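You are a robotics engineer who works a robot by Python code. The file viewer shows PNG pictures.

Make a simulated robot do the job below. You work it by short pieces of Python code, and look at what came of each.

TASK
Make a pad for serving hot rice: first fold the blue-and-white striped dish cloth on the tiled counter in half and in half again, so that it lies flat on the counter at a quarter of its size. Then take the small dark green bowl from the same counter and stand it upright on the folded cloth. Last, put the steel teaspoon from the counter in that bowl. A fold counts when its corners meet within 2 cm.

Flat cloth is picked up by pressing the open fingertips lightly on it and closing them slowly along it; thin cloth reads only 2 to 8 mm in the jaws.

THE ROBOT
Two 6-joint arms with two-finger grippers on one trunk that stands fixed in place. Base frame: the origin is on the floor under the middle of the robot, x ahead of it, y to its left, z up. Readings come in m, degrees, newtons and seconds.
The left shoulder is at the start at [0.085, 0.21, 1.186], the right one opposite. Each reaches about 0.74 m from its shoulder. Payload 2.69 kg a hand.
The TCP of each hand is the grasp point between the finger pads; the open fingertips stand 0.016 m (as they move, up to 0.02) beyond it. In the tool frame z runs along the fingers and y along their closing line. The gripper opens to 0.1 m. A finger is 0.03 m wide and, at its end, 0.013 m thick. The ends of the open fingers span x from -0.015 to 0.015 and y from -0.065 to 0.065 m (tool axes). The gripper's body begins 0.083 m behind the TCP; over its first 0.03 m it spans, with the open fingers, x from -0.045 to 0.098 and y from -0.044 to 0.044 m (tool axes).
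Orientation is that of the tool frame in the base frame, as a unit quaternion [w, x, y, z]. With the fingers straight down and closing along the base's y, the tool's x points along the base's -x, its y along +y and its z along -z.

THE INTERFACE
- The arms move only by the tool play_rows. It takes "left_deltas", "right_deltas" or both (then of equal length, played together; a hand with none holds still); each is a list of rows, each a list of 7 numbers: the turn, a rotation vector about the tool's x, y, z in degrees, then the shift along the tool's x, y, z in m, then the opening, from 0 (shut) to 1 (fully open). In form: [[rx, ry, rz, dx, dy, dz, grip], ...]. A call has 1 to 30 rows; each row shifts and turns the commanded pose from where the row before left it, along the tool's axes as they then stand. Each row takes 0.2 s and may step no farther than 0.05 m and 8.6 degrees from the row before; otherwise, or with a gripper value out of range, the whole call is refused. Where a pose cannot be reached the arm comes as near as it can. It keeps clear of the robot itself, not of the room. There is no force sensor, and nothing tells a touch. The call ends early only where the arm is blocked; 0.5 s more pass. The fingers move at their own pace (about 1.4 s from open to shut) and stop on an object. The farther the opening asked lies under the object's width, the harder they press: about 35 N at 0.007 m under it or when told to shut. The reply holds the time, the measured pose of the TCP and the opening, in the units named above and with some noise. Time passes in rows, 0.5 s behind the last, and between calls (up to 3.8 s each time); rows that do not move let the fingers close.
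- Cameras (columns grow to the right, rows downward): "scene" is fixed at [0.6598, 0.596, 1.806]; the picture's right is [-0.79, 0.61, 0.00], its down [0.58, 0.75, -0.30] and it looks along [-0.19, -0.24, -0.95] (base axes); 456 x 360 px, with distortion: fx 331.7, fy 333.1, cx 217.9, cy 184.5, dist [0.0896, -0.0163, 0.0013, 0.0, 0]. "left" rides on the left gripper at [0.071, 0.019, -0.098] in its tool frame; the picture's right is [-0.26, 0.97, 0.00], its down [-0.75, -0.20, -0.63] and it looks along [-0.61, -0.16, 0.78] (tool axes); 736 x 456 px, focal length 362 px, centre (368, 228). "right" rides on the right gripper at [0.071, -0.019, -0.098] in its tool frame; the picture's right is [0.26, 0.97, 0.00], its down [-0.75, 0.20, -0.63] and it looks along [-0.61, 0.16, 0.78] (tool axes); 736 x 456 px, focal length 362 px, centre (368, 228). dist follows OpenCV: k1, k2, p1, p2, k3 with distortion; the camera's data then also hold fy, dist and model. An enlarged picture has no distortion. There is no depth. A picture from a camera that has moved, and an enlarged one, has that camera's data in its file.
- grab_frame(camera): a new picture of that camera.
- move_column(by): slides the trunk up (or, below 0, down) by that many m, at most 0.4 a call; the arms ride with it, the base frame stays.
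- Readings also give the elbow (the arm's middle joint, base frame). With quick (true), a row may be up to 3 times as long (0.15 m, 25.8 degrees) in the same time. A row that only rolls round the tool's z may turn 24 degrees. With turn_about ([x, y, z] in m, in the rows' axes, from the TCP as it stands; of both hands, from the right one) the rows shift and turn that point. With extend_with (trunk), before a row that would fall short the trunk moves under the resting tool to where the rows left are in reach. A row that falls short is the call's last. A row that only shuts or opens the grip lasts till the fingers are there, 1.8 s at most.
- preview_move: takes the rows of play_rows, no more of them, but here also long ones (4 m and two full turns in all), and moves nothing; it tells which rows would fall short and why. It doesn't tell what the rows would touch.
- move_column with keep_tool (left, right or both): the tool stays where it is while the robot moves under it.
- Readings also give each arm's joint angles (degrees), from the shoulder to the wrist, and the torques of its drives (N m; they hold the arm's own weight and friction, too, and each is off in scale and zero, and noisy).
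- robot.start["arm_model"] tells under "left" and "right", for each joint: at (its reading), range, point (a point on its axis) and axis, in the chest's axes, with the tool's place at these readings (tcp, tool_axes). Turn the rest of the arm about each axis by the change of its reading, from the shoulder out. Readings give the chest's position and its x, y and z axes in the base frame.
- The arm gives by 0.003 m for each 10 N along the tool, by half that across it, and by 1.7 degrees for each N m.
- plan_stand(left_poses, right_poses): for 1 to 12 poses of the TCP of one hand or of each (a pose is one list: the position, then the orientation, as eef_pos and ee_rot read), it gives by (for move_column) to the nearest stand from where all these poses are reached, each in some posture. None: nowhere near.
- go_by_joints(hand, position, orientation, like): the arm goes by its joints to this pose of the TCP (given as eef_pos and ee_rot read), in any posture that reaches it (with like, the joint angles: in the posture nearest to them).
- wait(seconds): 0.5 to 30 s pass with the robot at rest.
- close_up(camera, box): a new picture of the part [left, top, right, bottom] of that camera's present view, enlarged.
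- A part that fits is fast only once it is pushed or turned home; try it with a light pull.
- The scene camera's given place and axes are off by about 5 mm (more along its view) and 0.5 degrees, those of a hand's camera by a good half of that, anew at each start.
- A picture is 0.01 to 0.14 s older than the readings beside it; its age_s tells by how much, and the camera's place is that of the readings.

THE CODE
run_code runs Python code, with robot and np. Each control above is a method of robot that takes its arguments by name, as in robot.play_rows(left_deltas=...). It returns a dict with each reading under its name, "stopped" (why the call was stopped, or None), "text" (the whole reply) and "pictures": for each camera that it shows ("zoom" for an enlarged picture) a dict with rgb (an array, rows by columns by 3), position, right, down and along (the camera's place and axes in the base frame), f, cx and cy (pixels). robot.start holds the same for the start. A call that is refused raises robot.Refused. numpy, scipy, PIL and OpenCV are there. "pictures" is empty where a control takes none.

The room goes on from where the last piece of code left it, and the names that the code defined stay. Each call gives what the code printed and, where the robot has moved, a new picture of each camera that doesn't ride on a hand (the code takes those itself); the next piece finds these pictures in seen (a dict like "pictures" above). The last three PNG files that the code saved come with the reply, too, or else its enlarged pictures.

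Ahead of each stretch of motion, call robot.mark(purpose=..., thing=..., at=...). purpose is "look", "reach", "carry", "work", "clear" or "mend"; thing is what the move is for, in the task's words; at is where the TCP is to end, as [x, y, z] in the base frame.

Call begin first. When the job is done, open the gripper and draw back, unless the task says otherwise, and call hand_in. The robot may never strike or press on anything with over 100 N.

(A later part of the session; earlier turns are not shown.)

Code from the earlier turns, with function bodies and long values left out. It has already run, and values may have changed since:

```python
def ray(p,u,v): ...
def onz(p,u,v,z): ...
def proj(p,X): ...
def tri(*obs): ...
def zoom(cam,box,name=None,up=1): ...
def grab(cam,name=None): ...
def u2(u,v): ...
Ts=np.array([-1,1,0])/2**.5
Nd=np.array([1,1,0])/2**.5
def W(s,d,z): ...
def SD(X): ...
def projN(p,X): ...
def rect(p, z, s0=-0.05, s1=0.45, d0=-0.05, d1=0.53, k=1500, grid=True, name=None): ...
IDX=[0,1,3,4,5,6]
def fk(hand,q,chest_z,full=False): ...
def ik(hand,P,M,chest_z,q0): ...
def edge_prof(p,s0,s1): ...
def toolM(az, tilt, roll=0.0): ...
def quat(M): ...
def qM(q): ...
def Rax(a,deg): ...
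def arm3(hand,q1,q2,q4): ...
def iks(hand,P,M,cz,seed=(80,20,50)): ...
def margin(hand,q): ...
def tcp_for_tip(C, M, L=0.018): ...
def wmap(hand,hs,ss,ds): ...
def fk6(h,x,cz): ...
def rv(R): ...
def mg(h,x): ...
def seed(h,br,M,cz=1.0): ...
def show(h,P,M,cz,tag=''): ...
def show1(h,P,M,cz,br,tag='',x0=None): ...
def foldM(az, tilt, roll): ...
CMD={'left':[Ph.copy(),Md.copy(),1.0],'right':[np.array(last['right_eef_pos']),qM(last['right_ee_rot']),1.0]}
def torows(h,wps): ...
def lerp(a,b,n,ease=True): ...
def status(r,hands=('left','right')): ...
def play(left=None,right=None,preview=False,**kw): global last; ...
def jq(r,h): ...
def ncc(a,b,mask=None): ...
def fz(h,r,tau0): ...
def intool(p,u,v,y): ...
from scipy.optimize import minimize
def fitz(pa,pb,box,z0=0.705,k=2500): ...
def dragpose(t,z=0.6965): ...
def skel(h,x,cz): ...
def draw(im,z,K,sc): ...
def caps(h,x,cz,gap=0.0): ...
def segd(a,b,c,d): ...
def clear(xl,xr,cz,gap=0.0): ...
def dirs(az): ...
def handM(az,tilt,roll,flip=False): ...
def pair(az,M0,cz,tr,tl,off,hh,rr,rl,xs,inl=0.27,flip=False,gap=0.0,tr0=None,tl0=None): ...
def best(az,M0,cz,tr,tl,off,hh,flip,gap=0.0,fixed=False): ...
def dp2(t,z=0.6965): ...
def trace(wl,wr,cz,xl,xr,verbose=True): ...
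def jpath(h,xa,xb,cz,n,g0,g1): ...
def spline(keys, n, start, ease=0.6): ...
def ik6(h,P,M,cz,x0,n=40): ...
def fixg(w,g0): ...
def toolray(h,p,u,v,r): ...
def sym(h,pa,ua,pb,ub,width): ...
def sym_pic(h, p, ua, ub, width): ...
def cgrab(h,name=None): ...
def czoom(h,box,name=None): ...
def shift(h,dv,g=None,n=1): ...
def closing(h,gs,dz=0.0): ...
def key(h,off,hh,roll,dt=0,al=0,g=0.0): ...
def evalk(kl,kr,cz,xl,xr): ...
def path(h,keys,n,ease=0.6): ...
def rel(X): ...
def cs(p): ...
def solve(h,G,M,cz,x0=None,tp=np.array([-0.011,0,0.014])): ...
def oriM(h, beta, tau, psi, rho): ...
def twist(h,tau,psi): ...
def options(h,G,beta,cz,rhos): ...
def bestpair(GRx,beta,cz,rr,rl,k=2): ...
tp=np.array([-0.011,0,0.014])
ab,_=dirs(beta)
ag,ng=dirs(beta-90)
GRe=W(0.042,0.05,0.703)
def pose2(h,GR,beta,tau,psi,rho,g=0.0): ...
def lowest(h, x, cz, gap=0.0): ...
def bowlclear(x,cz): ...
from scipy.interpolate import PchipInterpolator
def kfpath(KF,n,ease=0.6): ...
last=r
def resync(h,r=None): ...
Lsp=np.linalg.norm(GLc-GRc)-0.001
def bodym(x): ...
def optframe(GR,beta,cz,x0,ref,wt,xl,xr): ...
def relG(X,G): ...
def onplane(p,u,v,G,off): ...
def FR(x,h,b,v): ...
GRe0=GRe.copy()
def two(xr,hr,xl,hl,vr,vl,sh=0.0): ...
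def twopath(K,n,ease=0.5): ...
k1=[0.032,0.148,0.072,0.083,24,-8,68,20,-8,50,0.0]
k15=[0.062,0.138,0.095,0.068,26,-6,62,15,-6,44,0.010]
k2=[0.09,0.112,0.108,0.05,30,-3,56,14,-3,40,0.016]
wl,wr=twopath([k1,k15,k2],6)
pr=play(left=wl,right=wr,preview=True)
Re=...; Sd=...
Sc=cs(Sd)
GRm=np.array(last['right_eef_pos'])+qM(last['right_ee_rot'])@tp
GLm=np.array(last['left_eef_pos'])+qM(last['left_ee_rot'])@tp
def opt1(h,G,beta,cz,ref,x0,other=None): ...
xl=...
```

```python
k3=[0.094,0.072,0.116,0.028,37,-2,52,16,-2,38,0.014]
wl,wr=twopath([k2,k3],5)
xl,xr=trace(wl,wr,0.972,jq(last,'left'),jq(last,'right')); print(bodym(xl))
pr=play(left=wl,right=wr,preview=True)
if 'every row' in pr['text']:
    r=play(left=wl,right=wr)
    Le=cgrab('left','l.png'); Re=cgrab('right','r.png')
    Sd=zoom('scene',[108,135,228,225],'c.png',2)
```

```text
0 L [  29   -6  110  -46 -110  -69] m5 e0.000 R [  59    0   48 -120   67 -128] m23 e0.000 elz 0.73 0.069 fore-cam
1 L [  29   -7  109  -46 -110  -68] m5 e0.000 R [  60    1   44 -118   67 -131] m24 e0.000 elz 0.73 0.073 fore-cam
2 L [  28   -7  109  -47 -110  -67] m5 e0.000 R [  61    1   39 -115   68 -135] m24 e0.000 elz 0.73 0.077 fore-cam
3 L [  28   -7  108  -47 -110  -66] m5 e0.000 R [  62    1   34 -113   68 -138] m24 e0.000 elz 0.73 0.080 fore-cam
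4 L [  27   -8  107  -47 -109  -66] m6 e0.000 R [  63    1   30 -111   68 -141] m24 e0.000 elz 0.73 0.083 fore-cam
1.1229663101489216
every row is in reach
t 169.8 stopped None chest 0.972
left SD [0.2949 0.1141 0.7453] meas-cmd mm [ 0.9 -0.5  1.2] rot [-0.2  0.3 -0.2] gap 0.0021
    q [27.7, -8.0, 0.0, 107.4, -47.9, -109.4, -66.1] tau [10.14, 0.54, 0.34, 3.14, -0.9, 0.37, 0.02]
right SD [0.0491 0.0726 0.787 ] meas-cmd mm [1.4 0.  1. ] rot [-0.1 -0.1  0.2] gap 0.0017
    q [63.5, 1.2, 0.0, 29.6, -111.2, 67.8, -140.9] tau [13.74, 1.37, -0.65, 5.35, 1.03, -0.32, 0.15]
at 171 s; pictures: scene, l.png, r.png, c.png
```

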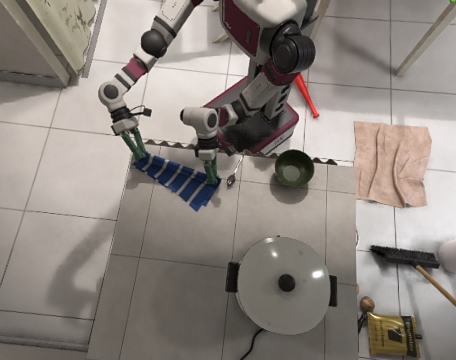

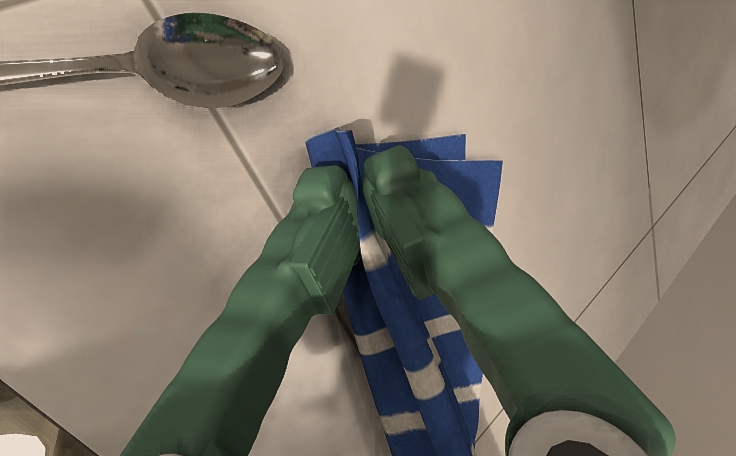

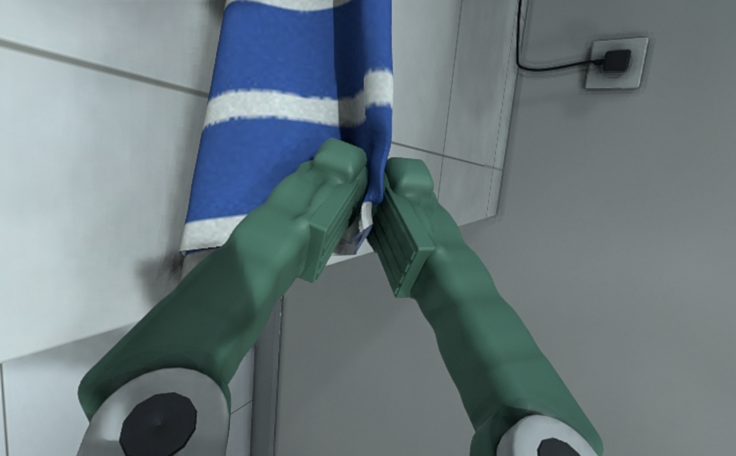

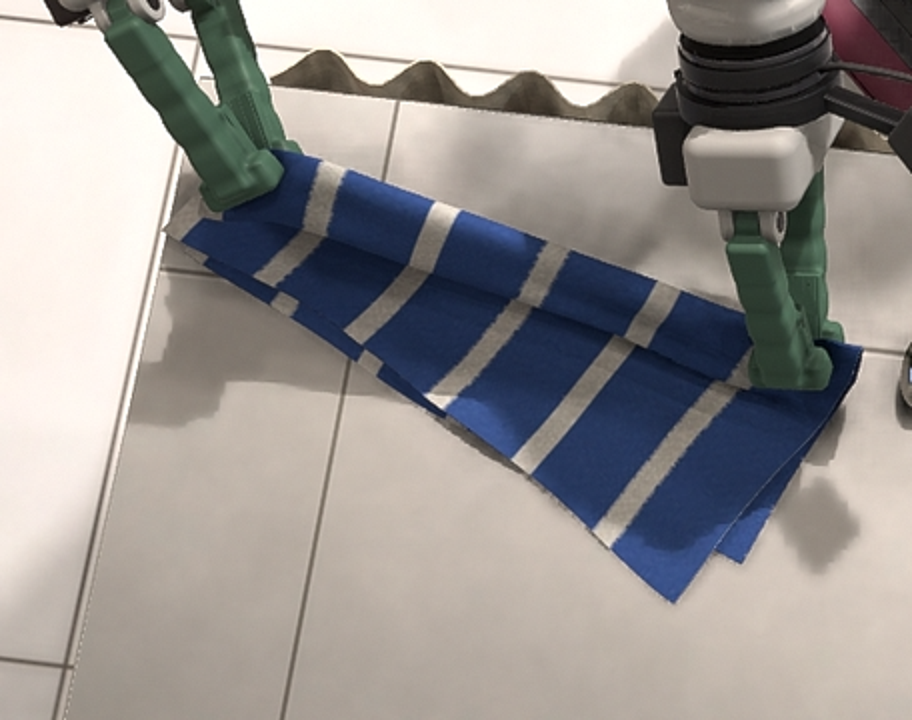

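```python
Sc=cs(Sd); pts={}
for nm,uv in (('A',(163,231)),('B',(183,249)),('b1',(285,311)),('b2',(368,370)),('D',(673,603)),('C',(741,565))):
    pts[nm]=onz(Sc,*u2(*uv),0.702); print(nm,SD(pts[nm]))
print('leftcam C',SD(onz(Le,465,134,0.702)),'D',SD(onz(Le,502,160,0.703)))
e_=pts['C']-pts['B']; print('edge az',np.degrees(np.arctan2(e_[1],e_[0])),np.linalg.norm(e_))
GRm=np.array(last['right_eef_pos'])+qM(last['right_ee_rot'])@tp; GLm=np.array(last['left_eef_pos'])+qM(last['left_ee_rot'])@tp; print(SD(GRm),SD(GLm))
b=113; ab2,_=dirs(b); ag2,_=dirs(b-90)
GLf=W(0.289,0.090,0.716); GRf=GLf-Lsp*ab2; print(SD(GRf),(pts['B']-GRf)@ag2,(pts['C']-GLf)@ag2,(pts['D']-GLf)@ag2)
for cz in (0.92,0.972,1.05):
    vr,(xr,mr,er,_)=opt1('right',GRf,b,cz,np.array([45,0,45.]),jq(last,'right'))
    vl,(xl,ml,el,c_)=opt1('left',GLf,b,cz,np.array([20,0,35.]),jq(last,'left'),xr)
    print(cz,'R',vr.round(),xr.round(),'m%.0f e%.3f'%(mr,er),'L',vl.round(),xl.round(),'m%.0f e%.3f c%.3f'%(ml,el,c_),bodym(xl).round())
```

```text
A [-0.0072  0.0811  0.702 ]
B [0.0039 0.0887 0.702 ]
b1 [0.0567 0.1128 0.702 ]
b2 [0.0997 0.1362 0.702 ]
D [0.2538 0.2266 0.702 ]
C [0.2814 0.2056 0.702 ]
leftcam C [0.283  0.2081 0.702 ] D [0.2561 0.2287 0.703 ]
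edge az 112.14584547270852 0.30112950270167677
[0.0466 0.0864 0.776 ] [0.2868 0.123  0.7322]
[ 0.0601 -0.0025  0.716 ] 0.10558979979120924 0.11007881456867895 0.1398452899875012
0.92 R [45.  0. 45.] [  43.    4.   71. -119.   82. -113.] m27 e0.000 L [-2. -7. 47.] [  19.   -6.  139.  -25. -110.  -88.] m5 e0.000 c0.177 0.0
0.972 R [45.  0. 45.] [  38.    2.   66. -120.   77. -122.] m25 e0.000 L [-0. -3. 39.] [  15.   -5.  131.  -21. -108.  -79.] m7 e0.000 c0.175 0.0
1.05 R [45.  0. 45.] [  36.    1.   51. -117.   69. -138.] m24 e0.000 L [10. -1. 23.] [  17.   -5.  110.  -26. -108.  -72.] m7 e0.000 c0.147 0.0
at 171 s; pictures: none, as the robot has not moved
```

```python
def Gpose(h,G,b,v,g=0.0):
    M=oriM(h,b,*v); return (G-M@tp,M,g)
for d_,tau,rho in ((0.098,14,36),(0.09,14,36),(0.09,10,36),(0.09,6,38),(0.09,20,38)):
    k=Gpose('left',W(0.289,d_,0.719),113,(tau,0,rho)); x,e,_=ik6('left',k[0],k[1],0.972,jq(last,'left'))
    t=robot.preview_move(left_deltas=torows('left',lerp(CMD['left'],k,3)))['text']
    print(d_,tau,rho,x.round(1),bodym(x).round(1),t[:150])
```

```text
0.098 14 36 [  21.3  -10.5  118.8  -41.  -107.7  -78.6] -3.5 left hand would fall short: row 3 (row 3: the arm would meet the robot's body; short by 0.007 m and 4.0 degrees; the last pose is in reach with the tr
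0.09 14 36 [  20.7  -12.7  119.7  -43.2 -107.   -79.8] -5.9 left hand would fall short: row 2, 3 (row 2: the arm would meet the robot's body; short by 0.008 m and 3.0 degrees; the last pose is in reach with the
0.09 10 36 [  20.   -10.4  123.   -37.3 -108.9  -79.7] -3.8 left hand would fall short: row 2, 3 (row 2: the arm would meet the robot's body; short by 0.004 m and 2.0 degrees; the last pose is in reach with the
0.09 6 38 [  17.7   -9.2  126.8  -32.3 -107.5  -79.4] -3.4 left hand would fall short: row 2, 3 (row 2: the arm would meet the robot's body; short by 0.004 m and 2.0 degrees; the last pose is in reach with the
0.09 20 38 [  20.1  -16.8  114.9  -52.5 -101.1  -78.3] -10.1 left hand would fall short: row 2, 3 (row 2: the arm would meet the robot's body; short by 0.014 m and 4.0 degrees; the last pose is in reach with the
at 175 s; pictures: scene
```

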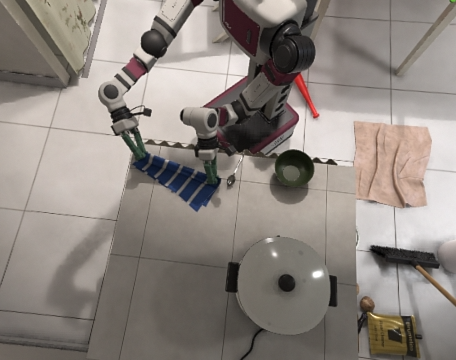

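```python
def gpath(K,n,ease=0.5):
    # rows: GRdir(az), hR, GL(3), vr(3), vl(3): right pinch placed at Lsp from the left one
    Y=np.array(K,float); f=PchipInterpolator(np.linspace(0,1,len(Y)),Y); wl=[];wr=[]
    for t in np.arange(1,n+1)/n:
        y=f(min(1,(1-ease)*t+ease*(3*t*t-2*t**3))); GL=y[2:5]; dz=y[1]-GL[2]; GR=GL-np.sqrt(Lsp**2-dz**2)*dirs(y[0])[0]+[0,0,dz]
        wl.append(Gpose('left',GL,y[0],y[8:11])); wr.append(Gpose('right',GR,y[0],y[5:8]))
    return wl,wr
GLc=CMD['left'][0]+CMD['left'][1]@tp; GRc=CMD['right'][0]+CMD['right'][1]@tp; b0=np.degrees(np.arctan2(*(GLc-GRc)[1::-1])); print(b0)
K=[np.r_[b0,GRc[2],GLc,37,-2,52,16,-2,38],np.r_[116,0.755,W(0.288,0.111,0.726),42,0,48,13,-2,37],np.r_[107,0.715,W(0.289,0.102,0.72),45,0,45,9,-2,37]]
wl,wr=gpath(K,8)
xl,xr=trace(wl,wr,0.972,jq(last,'left'),jq(last,'right')); print(bodym(xl),lowest('right',xr,0.972),SD(wr[-1][0]+wr[-1][1]@tp))
pr=play(left=wl,right=wr,preview=True)
if 'every row' in pr['text']:
    robot.mark(purpose='work',thing='blue-and-white striped dish cloth',at=[float(v) for v in wr[-1][0]])
    r=play(left=wl,right=wr)
    Le=cgrab('left','l.png'); Re=cgrab('right','r.png')
    Sd=zoom('scene',[118,130,238,220],'c.png',2)
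```

```text
126.19497579087549
0 L [  27   -8  109  -46 -109  -68] m6 e0.000 R [  60    1   37 -114   70 -137] m24 e0.000 elz 0.73 0.087 fore-cam
1 L [  26   -8  112  -45 -109  -71] m6 e0.000 R [  56    2   45 -116   72 -132] m25 e0.000 elz 0.73 0.093 fore-cam
2 L [  24   -8  114  -42 -109  -74] m6 e0.000 R [  51    2   53 -118   74 -127] m25 e0.000 elz 0.72 0.100 fore-cam
3 L [  23   -8  117  -40 -108  -77] m7 e0.000 R [  47    2   60 -120   76 -123] m25 e0.000 elz 0.72 0.108 fore-cam
4 L [  22   -7  120  -36 -108  -79] m7 e0.000 R [  42    1   67 -122   76 -119] m24 e0.000 elz 0.72 0.117 fore-cam
5 L [  20   -7  123  -33 -108  -81] m7 e0.000 R [  38    1   72 -123   77 -117] m24 e0.000 elz 0.71 0.127 fore-cam
6 L [  19   -6  125  -30 -109  -83] m6 e0.000 R [  35    0   75 -125   77 -115] m23 e0.000 elz 0.71 0.135 fore-cam
7 L [  19   -5  126  -28 -109  -83] m6 e0.000 R [  32    0   77 -126   76 -114] m23 e0.000 elz 0.71 0.141 fore-cam
1.3231010791480777 (0.03, 'f-1') [ 0.071  -0.0139  0.715 ]
every row is in reach
t 181.2 stopped None chest 0.972
left SD [0.3006 0.0951 0.7336] meas-cmd mm [-1.8 -2.3  1. ] rot [-0.   0.2 -0.3] gap 0.0021
    q [18.8, -6.0, 0.0, 125.9, -28.9, -108.8, -83.9] tau [8.62, 0.71, 0.23, 3.19, -0.74, 0.54, 0.04]
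right SD [ 0.0775 -0.0257  0.727 ] meas-cmd mm [-1.6  1.9 -0.5] rot [-0.1  0.2 -0. ] gap 0.0017
    q [31.8, -0.2, 0.0, 77.7, -125.6, 76.6, -114.5] tau [9.8, -0.91, -0.7, 5.47, 1.02, -0.44, 0.1]
at 182 s; pictures: scene, l.png, r.png, c.png
```

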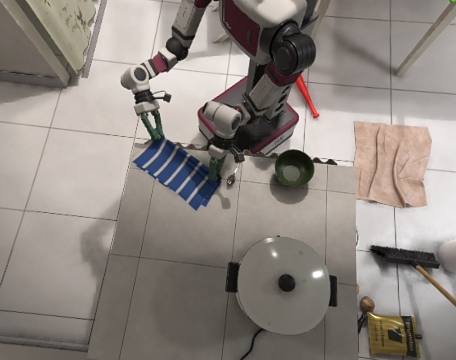

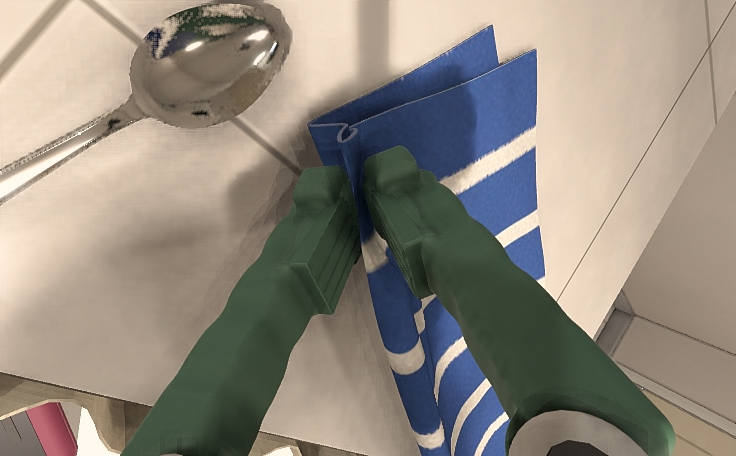

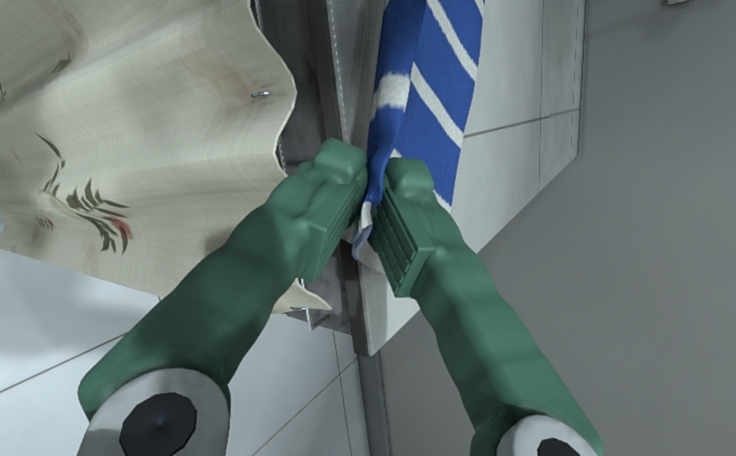

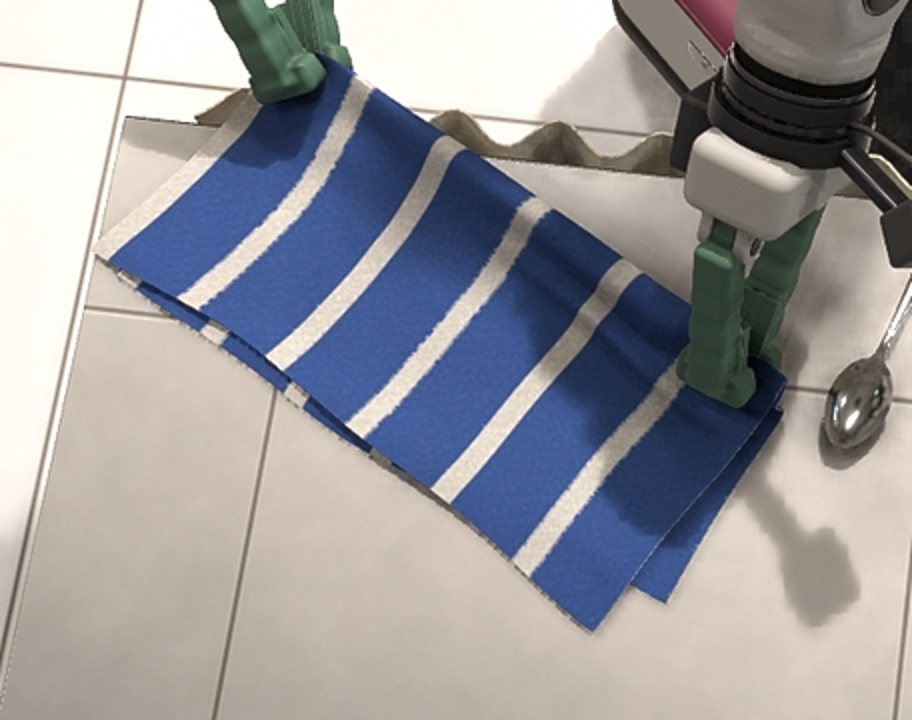

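```python
cl=CMD['left']; cr=CMD['right']; ag2,_=dirs(17)
gl=[0.13,0.26,0.39,0.52,0.65,0.78,0.85,0.85,0.85]; zl=[0.001,0.003,0.006,0.01,0.015,0.021,0.03,0.045,0.06]
wl=[(cl[0]+[0,0,z]+0.15*z*Ts,cl[1],g) for g,z in zip(gl,zl)]
gr=[0.13,0.26,0.39,0.5,0.5,0.5,0.5,0.5,0.5]; tr_=[0.0,0.05,0.15,0.3,0.48,0.66,0.82,0.94,1.0]
wr=[(cr[0]+t*(-0.05*ag2-0.025*Ts+np.array([0,0,0.035])),cr[1],g) for g,t in zip(gr,tr_)]
xl,xr=trace(wl[::2],wr[::2],0.972,jq(last,'left'),jq(last,'right')); print(bodym(xl))
pr=play(left=wl,right=wr,preview=True)
if 'every row' in pr['text']:
    robot.mark(purpose='clear',thing='blue-and-white striped dish cloth',at=[float(v) for v in wl[-1][0]])
    r=play(left=wl,right=wr)
    Le=cgrab('left','l.png'); Re=cgrab('right','r.png')
    Sd=zoom('scene',[118,130,238,220],'c.png',2)
```

```text
0 L [  19   -5  126  -27 -109  -83] m6 e0.000 R [  32    0   77 -126   76 -114] m23 e0.000 elz 0.71 0.141 fore-cam
1 L [  20   -4  127  -27 -111  -84] m4 e0.000 R [  31    1   80 -125   78 -113] m24 e0.000 elz 0.71 0.144 fore-cam
2 L [  21   -3  128  -27 -113  -84] m2 e0.000 R [  30    2   85 -125   80 -110] m25 e0.000 elz 0.71 0.150 fore-cam
3 L [  24   -2  129  -27 -117  -84] m-2 e0.000 R [  30    4   89 -123   83 -107] m27 e0.000 elz 0.72 0.159 fore-cam
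4 L [  29    2  132  -25 -126  -84] m-11 e0.000 R [  29    5   92 -122   84 -105] m28 e0.000 elz 0.73 0.172 fore-cam
10.896051150351457
left hand would fall short: row 7, 8, 9 (row 7: joint 5 at its end (1 is at the shoulder); short by 0.007 m and 0.0 degrees; the last pose is in reach with the trunk moved by 0.05 m; with extend_with the robot looks for a place from which the rows are in reach)
at 186 s; pictures: scene
```

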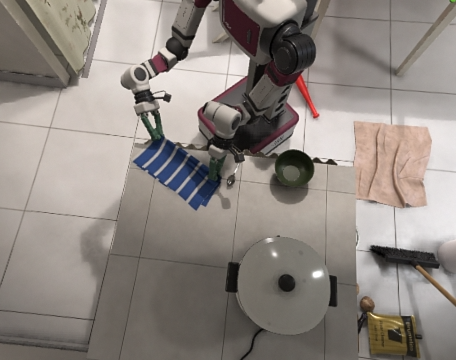

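```python
zl=[0.001,0.003,0.006,0.011,0.016,0.023,0.031,0.039,0.044]; rl=[0,0,0,1,2,3.5,5.5,7.5,9]
ab2,_=dirs(107)
wl=[(cl[0]+[0,0,z]+0.15*z*Ts,Rax(ab2,-q)@cl[1],g) for g,z,q in zip(gl,zl,rl)]
xl,xr=trace(wl[::2],wr[::2],0.972,jq(last,'left'),jq(last,'right')); print(bodym(xl))
pr=play(left=wl,right=wr,preview=True)
if 'every row' in pr['text']:
    robot.mark(purpose='clear',thing='blue-and-white striped dish cloth',at=[float(v) for v in wl[-1][0]])
    r=play(left=wl,right=wr)
    Le=cgrab('left','l.png'); Re=cgrab('right','r.png')
    Sd=zoom('scene',[118,130,238,220],'c.png',2)
```

```text
0 L [  19   -5  126  -27 -109  -83] m6 e0.000 R [  32    0   77 -126   76 -114] m23 e0.000 elz 0.71 0.141 fore-cam
1 L [  20   -4  127  -27 -111  -84] m4 e0.000 R [  31    1   80 -125   78 -113] m24 e0.000 elz 0.71 0.144 fore-cam
2 L [  20   -5  128  -28 -110  -85] m5 e0.000 R [  30    2   85 -125   80 -110] m25 e0.000 elz 0.71 0.149 fore-cam
3 L [  20   -5  131  -30 -109  -86] m6 e0.000 R [  30    4   89 -123   83 -107] m27 e0.000 elz 0.71 0.156 fore-cam
4 L [  20   -6  133  -32 -107  -87] m8 e0.000 R [  29    5   92 -122   84 -105] m28 e0.000 elz 0.71 0.161 fore-cam
0.2095925150731972
every row is in reach
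t 192.9 stopped None chest 0.972
left SD [0.3072 0.0968 0.7774] meas-cmd mm [-0.7 -1.1  0.8] rot [-0.1  0.4  0.2] gap 0.0852
    q [20.3, -7.5, 0.0, 133.2, -33.3, -107.1, -88.4] tau [7.86, -0.49, 0.31, 2.86, -0.58, 0.82, -0.02]
right SD [ 0.0752 -0.0702  0.7648] meas-cmd mm [-1.3  1.1  2.3] rot [-0.5 -0.1  0.3] gap 0.05
    q [29.1, 4.5, 0.0, 92.5, -122.9, 84.0, -104.6] tau [9.71, -0.31, -0.67, 4.36, 1.08, -0.62, 0.03]
at 193 s; pictures: scene, l.png, r.png, c.png
```

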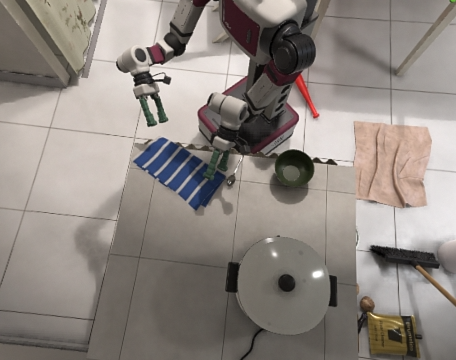

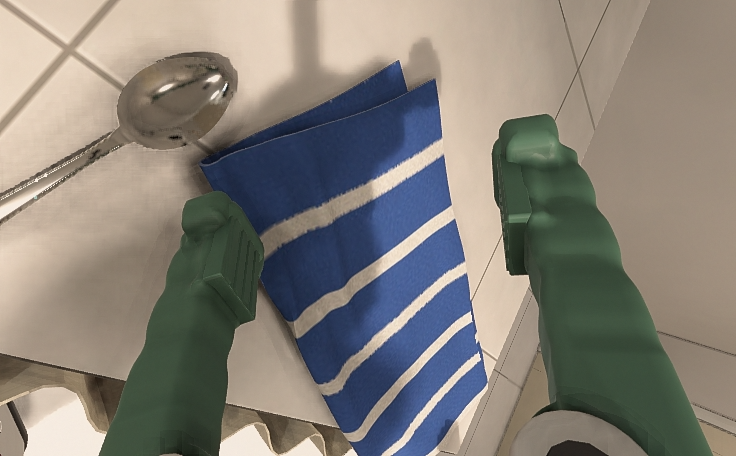

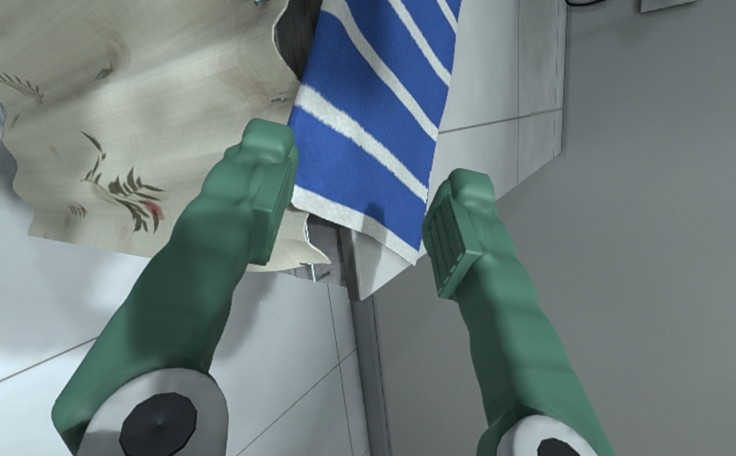

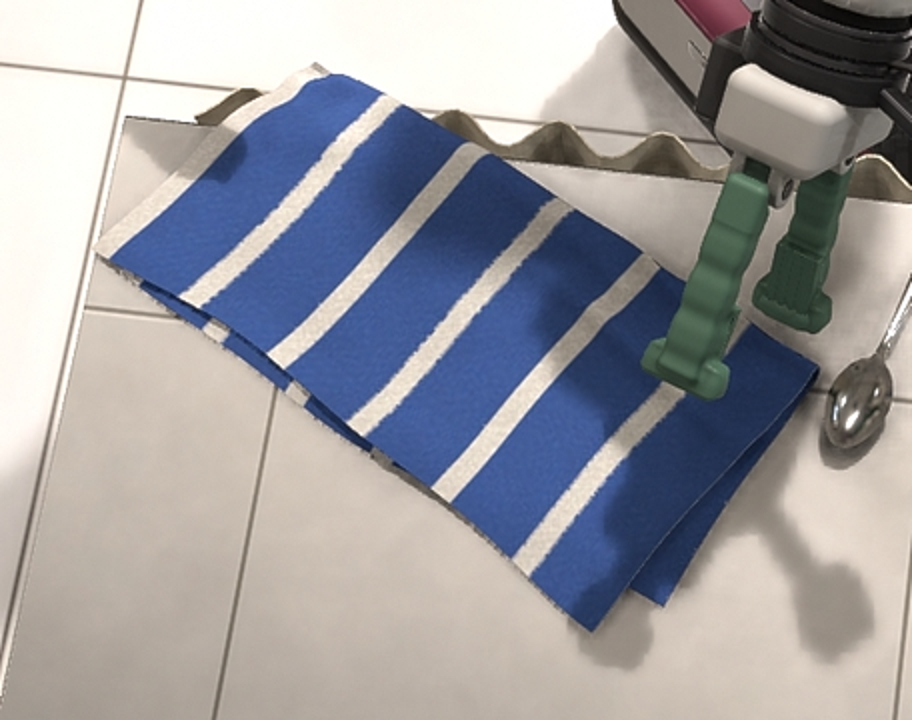

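```python
Mp=toolM(22,17); Cp=W(0.0996,0.099,0.7025); Pp=tcp_for_tip(Cp,Mp,0.016)
robot.mark(purpose='reach',thing='blue-and-white striped dish cloth',at=[float(v) for v in Pp])
r=robot.move_column(by=0.06); last=r
for h in ('left','right'): resync(h)
cz=r['chest position'][2]
wl=spline([(Pp+[0,0,0.06]+0.04*Ts,Rax([0,0,1],12)@Mp,1.0),(Pp+[0,0,0.002],Mp,1.0)],16,CMD['left'],0.5)
wl=[(p,m,0.85 if i<4 else 1.0) for i,(p,m,g) in enumerate(wl)]
xl,xr=trace(wl[1::2],None,cz,jq(last,'left'),jq(last,'right'))
print(np.linalg.norm(np.array(torows('left',wl))[:,:3],axis=1).max(),SD(Pp))
pr=play(left=wl,preview=True)
```

```text
0 L [  25   -4  129  -28 -116  -93] m-1 e0.000 R [  29    4   92 -123   84 -105] m28 e0.000 elz 0.78 0.154 fore-cam
1 L [  31   -1  122  -22 -123 -100] m-8 e0.000 R [  29    4   92 -123   84 -105] m28 e0.000 elz 0.80 0.146 fore-cam
2 L [  37    0  112  -18 -126 -109] m-11 e0.000 R [  29    4   92 -123   84 -105] m28 e0.000 elz 0.82 0.134 fore-cam
3 L [  42   -1  100  -16 -124 -118] m-9 e0.000 R [  29    4   92 -123   84 -105] m28 e0.000 elz 0.83 0.120 fore-cam
4 L [  46   -3   89  -13 -120 -126] m-5 e0.000 R [  29    4   92 -123   84 -105] m28 e0.000 elz 0.85 0.092 fore-f1
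5 L [  49   -4   80  -11 -114 -133] m1 e0.000 R [  29    4   92 -123   84 -105] m28 e0.000 elz 0.86 0.068 fore-f1
6 L [  50   -5   71  -10 -105 -139] m10 e0.000 R [  29    4   92 -123   84 -105] m28 e0.000 elz 0.86 0.040 fore-f1
7 L [  50   -6   62   -9  -95 -142] m17 e0.000 R [  29    4   92 -123   84 -105] m28 e0.000 elz 0.86 0.010 fore-f1
7.7560807537220136 [0.0958 0.1079 0.7222]
left hand would fall short: row 3, 4, 5, 6, 7, 8 (row 3: joint 5 at its end (1 is at the shoulder); short by 0.01 m and 7.0 degrees; another posture of the arm reaches the last pose; with extend_with the robot looks for a place from which the rows are in reach)
at 194 s; pictures: scene
```

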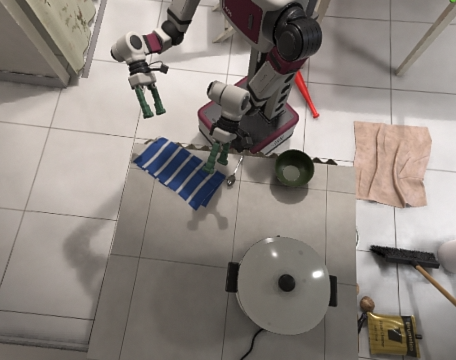

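```python
xl0=jq(last,'left'); xr0=jq(last,'right')
xh,e,_=ik6('left',Pp+[0,0,0.035]+0.008*Ts,Mp,cz,np.array([50,-5,70,-10,-100,-140.]))
Mw=toolM(70,50); Pw=W(0.035,-0.085,0.765); xw,e2,_=ik6('right',Pw,Mw,cz,seed('right',1,Mw),80); print(xh.round(),e,xw.round(),e2)
def jpath2(h,xa,xb,cz,n,g0,g1,e0=0.3):
    # joint-space path, with the model's small offset at the start faded out
    p0,R0,_,_=fk6(h,xa,cz); dp=CMD[h][0]-p0; out=[]
    for i in range(1,n+1):
        t=i/n; u=(1-e0)*t+e0*(3*t*t-2*t**3); p,R,_,_=fk6(h,xa+(xb-xa)*u,cz); out.append((p+dp*(1-u),R,g0+(g1-g0)*t))
    return out
wl=jpath2('left',xl0,xh,cz,14,1.0,1.0,0.15); wl+=lerp(wl[-1],(Pp+[0,0,0.001],Mp,1.0),3,'out')
wr=jpath2('right',xr0,xw,cz,13,0.5,0.5); wr+=[wr[-1]]*4
for w in wl[::2]: print(SD(w[0]).round(3),end=' ')
print(); xl,xr=trace(wl[::2],wr[::2],cz,xl0,xr0)
print([np.linalg.norm(np.array(torows(h,w))[:,:3],axis=1).max() for h,w in (('left',wl),('right',wr))])
pr=play(left=wl,right=wr,preview=True)
```

```text
[  50.   -5.   69.   -8. -103. -144.] 9.182504143925266e-07 [  29.    9.   85. -127.   85.  -55.] 4.638125299928619e-06
[0.29  0.102 0.831] [0.252 0.11  0.821] [0.214 0.116 0.809] [0.18  0.118 0.796] [0.15  0.117 0.783] [0.127 0.115 0.772] [0.11  0.11  0.762] [0.099 0.108 0.738] [0.096 0.108 0.723] 
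0 L [  22   -7  129  -31 -107  -91] m8 e0.000 R [  29    4   92 -123   84 -102] m27 e0.000 elz 0.77 0.147 fore-cam
1 L [  26   -7  121  -28 -106  -99] m9 e0.000 R [  29    5   91 -124   84  -94] m28 e0.000 elz 0.78 0.130 fore-cam
2 L [  31   -6  111  -24 -106 -107] m9 e0.000 R [  29    6   90 -125   84  -86] m29 e0.000 elz 0.80 0.116 fore-cam
3 L [  35   -6  101  -20 -105 -116] m10 e0.000 R [  29    7   88 -125   85  -77] m30 e0.000 elz 0.81 0.103 fore-cam
4 L [  40   -6   91  -17 -104 -124] m11 e0.000 R [  29    7   87 -126   85  -69] m30 e0.000 elz 0.82 0.094 fore-cam
5 L [  44   -5   82  -13 -104 -133] m11 e0.000 R [  29    8   86 -127   85  -61] m30 e0.000 elz 0.84 0.088 fore-cam
6 L [  49   -5   73  -10 -103 -140] m12 e0.000 R [  29    9   85 -127   85  -55] m30 e0.000 elz 0.86 0.085 fore-cam
7 L [  50   -5   65   -9  -99 -143] m16 e0.000 R [  29    9   85 -127   85  -55] m30 e0.000 elz 0.86 0.075 fore-cam
8 L [  50   -6   62   -9  -95 -142] m17 e0.000 R [  29    9   85 -127   85  -55] m30 e0.000 elz 0.86 0.071 fore-cam
[np.float64(7.054543259686206), np.float64(4.982863331033482)]
every row is in reach
at 194 s; pictures: scene
```

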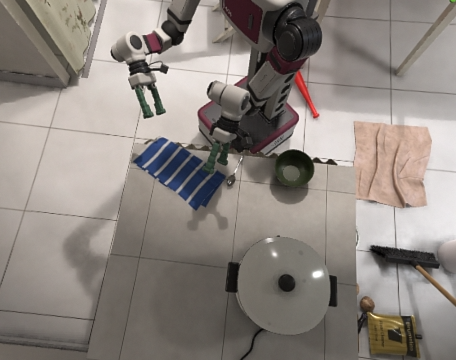

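```python
robot.mark(purpose='reach',thing='blue-and-white striped dish cloth',at=[float(v) for v in Pp])
r=play(left=wl,right=wr); tauL=np.array(r['left_joint torques'])[IDX]
Le=cgrab('left','l.png')
```

```text
t 198.1 stopped None chest 1.0311
left SD [0.0957 0.1061 0.7234] meas-cmd mm [-1.2 -1.4  0.2] rot [ 0.1 -0.1  0.2] gap 0.0999
    q [49.7, -5.8, 0.0, 61.9, -9.1, -95.6, -142.6] tau [13.52, 0.43, 0.31, 4.47, -0.97, 0.37, 0.03]
right SD [ 0.033  -0.0848  0.7652] meas-cmd mm [ 1.6 -1.2  0.2] rot [-0.1 -0.1 -0.2] gap 0.05
    q [29.3, 8.8, 0.0, 84.5, -126.8, 84.9, -54.9] tau [10.19, 0.36, -0.78, 4.81, 1.05, -0.5, 0.07]
at 198 s; pictures: scene, l.png
```

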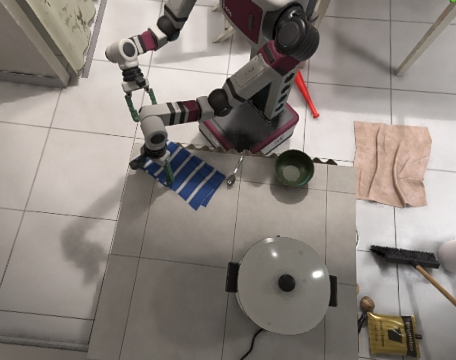

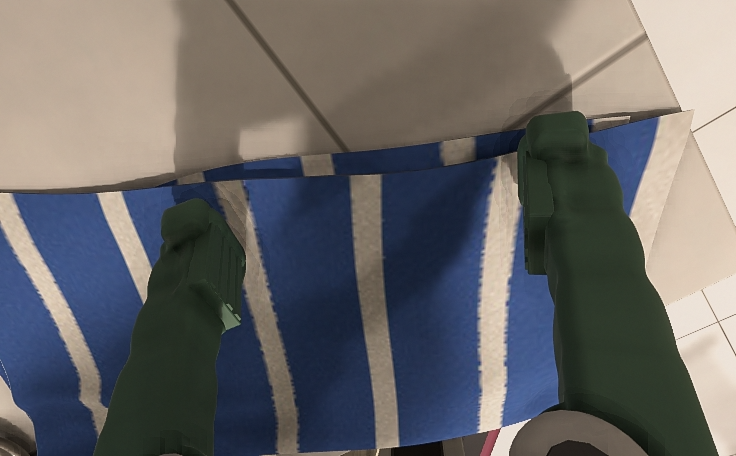

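```python
resync('left'); ICR=W(0.222,0.08,0); Ps=CMD['left'][0].copy(); Ps[2]=0.7178; Ms=CMD['left'][1].copy()
def rotpose(th,dv=np.zeros(3)):
    R=Rax([0,0,1],th); return (ICR+R@(Ps-ICR)+dv,R@Ms,1.0)
xl,xr=trace([rotpose(t) for t in (0,12,24,35)],None,cz,jq(last,'left'),jq(last,'right'))
L_before=Le
robot.mark(purpose='work',thing='blue-and-white striped dish cloth',at=[float(v) for v in rotpose(35)[0]])
r=play(left=[rotpose(0),rotpose(0),rotpose(1.5),rotpose(4.2),rotpose(7)]); print(fz('left',r,tauL))
Le=cgrab('left','l.png'); Sd=zoom('scene',[118,130,238,220],'c.png',2)
```

```text
0 L [  49   -6   61   -9  -94 -142] m17 e0.000 R [  29    9   84 -127   85  -55] m30 e0.000 elz 0.86 0.070 fore-cam
1 L [  53   -3   53   -8  -92 -131] m20 e0.000 R [  29    9   84 -127   85  -55] m30 e0.000 elz 0.87 0.088 fore-cam
2 L [  56    0   45   -8  -91 -120] m23 e0.000 R [  29    9   84 -127   85  -55] m30 e0.000 elz 0.89 0.107 fore-cam
3 L [  59    3   39   -7  -89 -110] m26 e0.000 R [  29    9   84 -127   85  -55] m30 e0.000 elz 0.90 0.126 fore-cam
t 199.6 stopped None chest 1.0299
left SD [0.1001 0.1231 0.7211] meas-cmd mm [1.2 1.4 3.3] rot [-0.3  0.1  0.2] gap 0.0999
    q [51.7, -4.0, 0.0, 56.7, -8.4, -93.4, -135.8] tau [12.54, 1.77, 0.23, 4.11, -0.9, 0.11, -0.01]
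1.3862162595421825
at 200 s; pictures: scene, l.png, c.png
```

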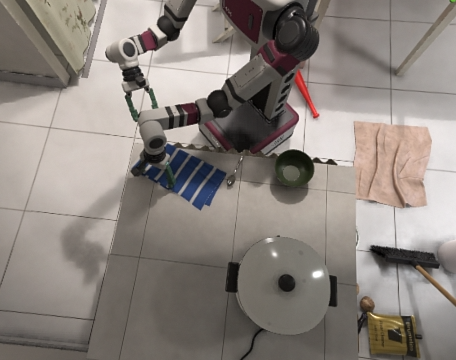

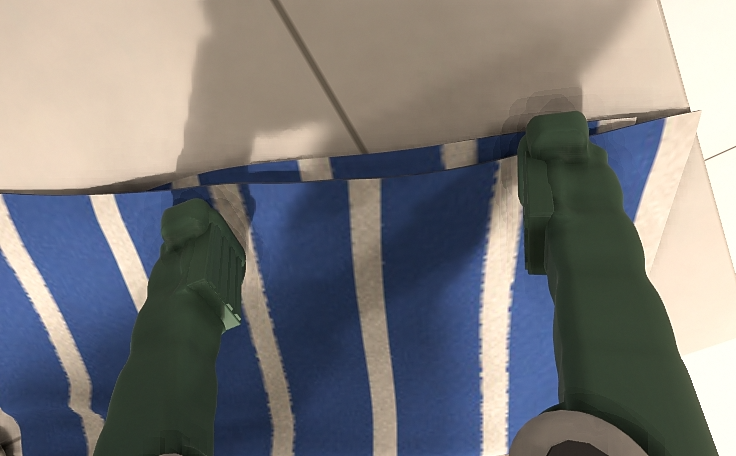

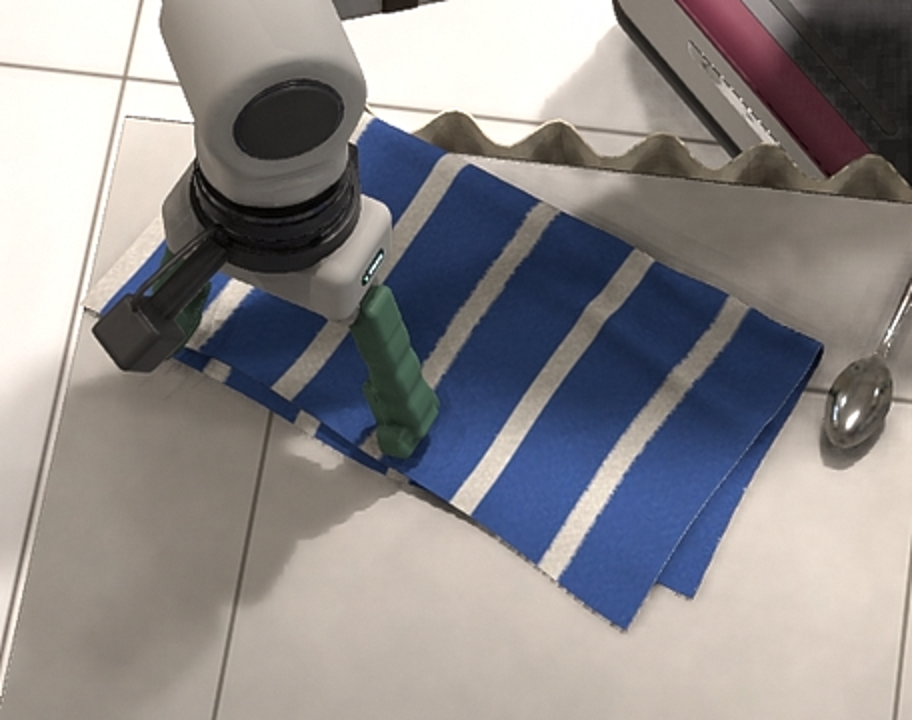

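```python
us=[0.05,0.14,0.26,0.39,0.52,0.65,0.78,0.89,0.96,1.0]
wl=[rotpose(7+29.5*u,u*(-0.025*Ts+0.002*Nd)) for u in us]
xl,xr=trace(wl[-1:],None,cz,jq(last,'left'),jq(last,'right'))
pr=play(left=wl,preview=True)
if 'every row' in pr['text']:
    robot.mark(purpose='work',thing='blue-and-white striped dish cloth',at=[float(v) for v in wl[-1][0]])
    r=play(left=wl)
    Le=cgrab('left','l.png'); Re=cgrab('right','r.png'); Sd=zoom('scene',[118,130,238,220]); rect(cs(Sd),0.703,-0.03,0.40,-0.03,0.28,2600,name='c.png')
```

```text
0 L [  71    2   14   -4  -77 -106] m12 e0.005 R [  29    9   84 -127   85  -55] m30 e0.000 elz 0.96 0.118 fore-cam
left hand would fall short: row 9 (row 9: the arm is stretched; short by 0.003 m and 1.0 degrees; the last pose is in reach with the trunk moved by -0.05 m; with extend_with the robot looks for a place from which the rows are in reach)
at 200 s; pictures: scene
```

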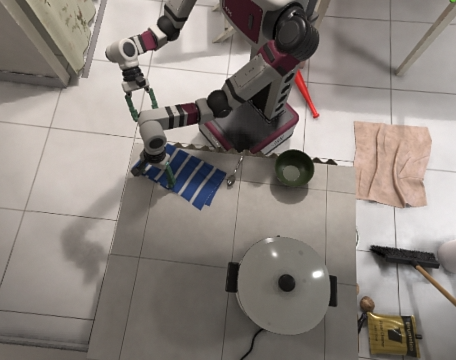

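```python
def lean(k,deg):
    P,M,g=k; c_=np.array([-0.011,0,0.016]); M2=M@Rax([0,1,0],deg); return (P+M@c_-M2@c_,M2,g)
print(lean(rotpose(7),7)[1][:,2],rotpose(7)[1][:,2])
wl=[lean(rotpose(7+29.5*u,u*(-0.023*Ts-0.001*Nd)),8*u) for u in us]
xl,xr=trace(wl[-1:],None,cz,jq(last,'left'),jq(last,'right'))
pr=play(left=wl,preview=True)
if 'every row' in pr['text']:
    robot.mark(purpose='work',thing='blue-and-white striped dish cloth',at=[float(v) for v in wl[-1][0]])
    r=play(left=wl)
    Le=cgrab('left','l.png'); Re=cgrab('right','r.png'); Sd=zoom('scene',[118,130,238,220]); rect(cs(Sd),0.703,-0.03,0.40,-0.03,0.28,2600,name='c.png')
```

```text
[ 0.3538  0.1973 -0.9143] [ 0.2535  0.1422 -0.9568]
0 L [  63   -1   28  -16  -81 -103] m22 e0.000 R [  29    9   84 -127   85  -55] m30 e0.000 elz 0.92 0.094 fore-cam
every row is in reach
t 201.8 stopped None chest 1.03
left SD [0.1109 0.1731 0.7217] meas-cmd mm [ 1.5 -0.7  3.3] rot [ 0.1 -0.2 -0.2] gap 0.0999
    q [64.3, -1.3, 0.0, 25.9, -15.6, -80.6, -102.6] tau [13.66, 2.99, 0.34, 3.57, -0.8, 0.04, 0.02]
at 202 s; pictures: scene, l.png, r.png, c.png
```

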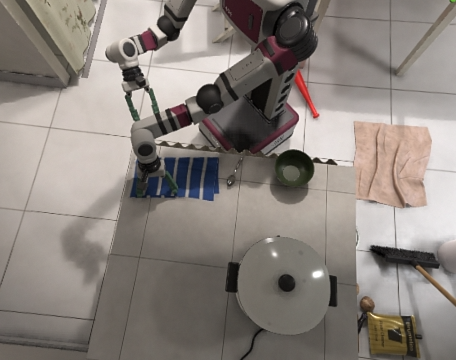

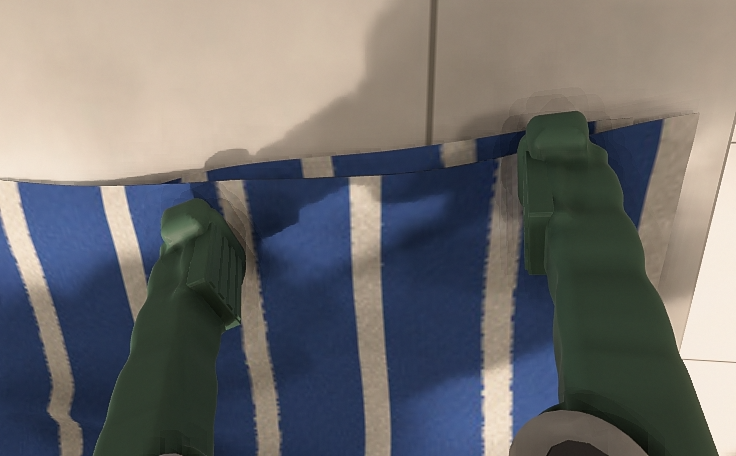

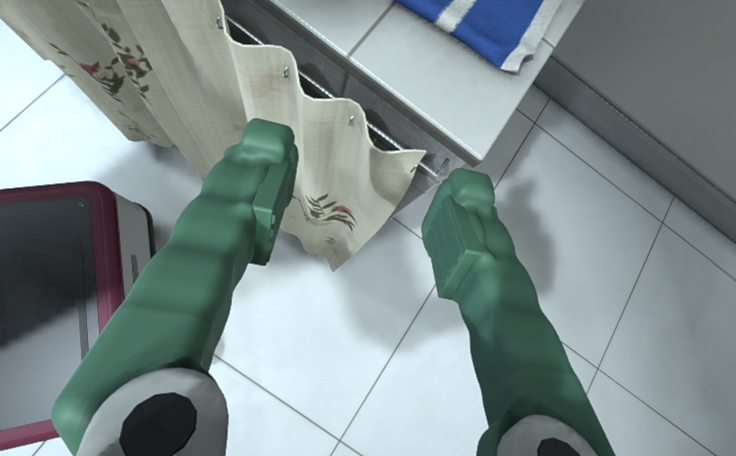

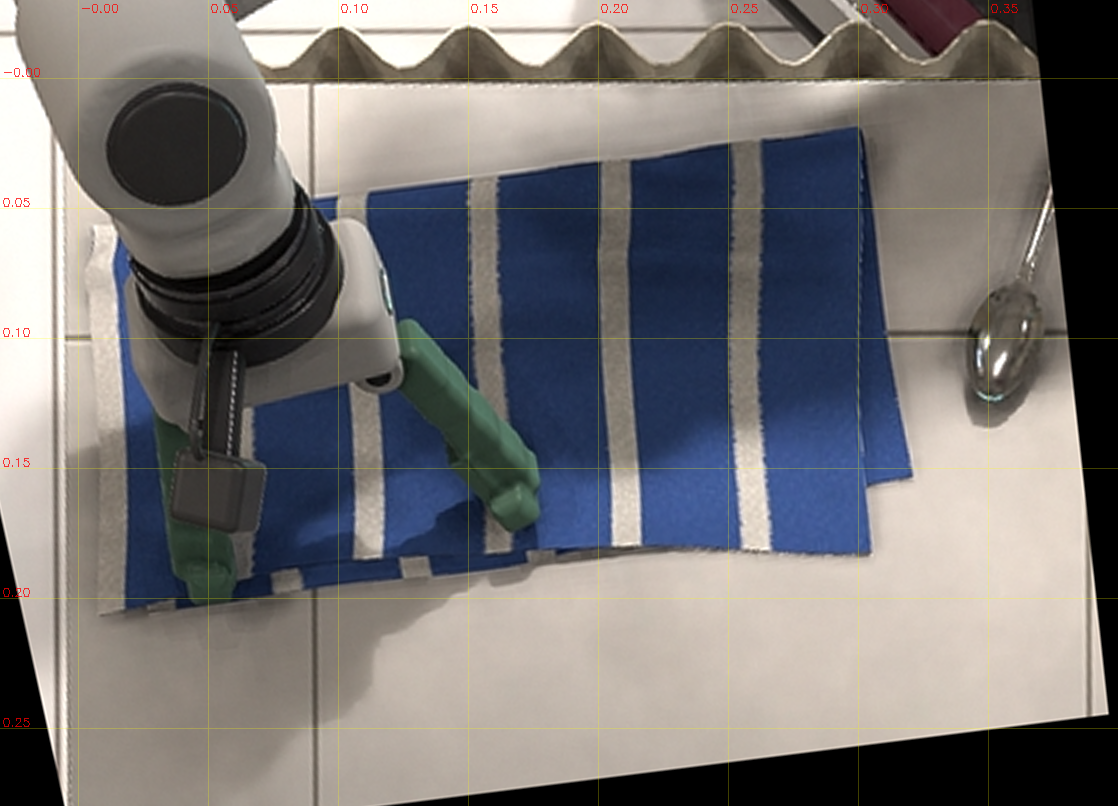

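```python
for gam,ms,md in ((55,0.152,0.031),(61,0.143,0.033),(65,0.14,0.04)):
    ag_,ng_=dirs(gam); M0_=W(ms,md,0.703); o=[]
    for cz_ in (0.97,1.0,1.03):
        Rs=[(s,tr) for tr in (35,42,50) for s in [solve('right',M0_+0.02*ag_,toolM(gam+2,tr),cz_)] if s]
        Ls=[(s,tl) for tl in (-15,-8,0,8) for s in [solve('left',M0_+0.13*ag_,toolM(gam,tl),cz_)] if s]
        for sr,tr in Rs:
            for sl,tl in Ls:
                c_=clear(sl[0],sr[0],cz_,0.05); o.append((round(min(c_[0]*250,sr[1],sl[1]),1),cz_,tr,tl,float(c_[0]),round(sr[1]),round(sl[1]),sr[0].round().tolist(),sl[0].round().tolist()))
    for v in sorted(o)[::-1][:3]: print(gam,v)
```

```text
55 (np.float64(2.0), 1.03, 50, 0, 0.029, 2, 13, [30.0, -21.0, 70.0, -162.0, 62.0, -47.0], [56.0, 12.0, 47.0, 14.0, -102.0, -117.0])
55 (np.float64(2.0), 1.03, 50, -8, 0.056, 2, 14, [30.0, -21.0, 70.0, -162.0, 62.0, -47.0], [66.0, 15.0, 26.0, 23.0, -95.0, -122.0])
55 (np.float64(1.2), 1.03, 50, 8, 0.005, 2, 12, [30.0, -21.0, 70.0, -162.0, 62.0, -47.0], [52.0, 8.0, 56.0, 4.0, -103.0, -116.0])
61 (np.float64(5.8), 1.03, 50, 0, 0.036, 6, 12, [35.0, -17.0, 64.0, -154.0, 63.0, -52.0], [55.0, 12.0, 51.0, 15.0, -103.0, -111.0])
61 (np.float64(5.8), 1.03, 50, -8, 0.06, 6, 15, [35.0, -17.0, 64.0, -154.0, 63.0, -52.0], [60.0, 15.0, 37.0, 24.0, -100.0, -114.0])
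61 (np.float64(5.6), 1.0, 50, 0, 0.033, 6, 6, [36.0, -17.0, 69.0, -155.0, 69.0, -48.0], [56.0, 13.0, 55.0, 16.0, -109.0, -110.0])
65 (np.float64(7.7), 1.03, 50, 0, 0.041, 8, 11, [39.0, -15.0, 57.0, -149.0, 62.0, -56.0], [54.0, 13.0, 51.0, 15.0, -104.0, -108.0])
65 (np.float64(7.7), 1.03, 50, -8, 0.065, 8, 14, [39.0, -15.0, 57.0, -149.0, 62.0, -56.0], [59.0, 16.0, 40.0, 25.0, -101.0, -110.0])
65 (np.float64(7.6), 1.0, 50, -15, 0.081, 8, 13, [40.0, -15.0, 63.0, -150.0, 68.0, -52.0], [66.0, 20.0, 28.0, 32.0, -102.0, -114.0])
at 202 s; pictures: none, as the robot has not moved
```

```python
k0=tuple(CMD['left']); I2=W(0.155,0.115,0)
def rp2(u):
    R=Rax([0,0,1],7*u); return lean((I2+R@(k0[0]-I2)-0.008*u*Ts,R@k0[1],1.0),3*u)
wl=[rp2(u) for u in (0.15,0.42,0.72,0.92,1.0)]
xl,xr=trace(wl[-1:],None,cz,jq(last,'left'),jq(last,'right'))
pr=play(left=wl,preview=True)
if 'every row' in pr['text']:
    r=play(left=wl)
    Le=cgrab('left','l.png'); Sd=zoom('scene',[118,130,238,220]); rect(cs(Sd),0.703,-0.03,0.40,-0.03,0.28,2600,name='c.png')
```

```text
0 L [ 72  -2   8 -18 -73 -91] m6 e0.002 R [  29    9   84 -127   85  -55] m30 e0.000 elz 0.96 0.086 fore-cam
every row is in reach
t 203.3 stopped None chest 1.0338
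left SD [0.1123 0.1748 0.7202] meas-cmd mm [-1.7 -0.4  1.6] rot [-0.6 -0.5  0.4] gap 0.0999
    q [71.0, -1.8, 0.0, 9.7, -17.8, -73.5, -91.9] tau [14.85, 3.19, 0.32, 4.16, -0.92, 0.09, 0.02]
at 203 s; pictures: scene, l.png, c.png
```

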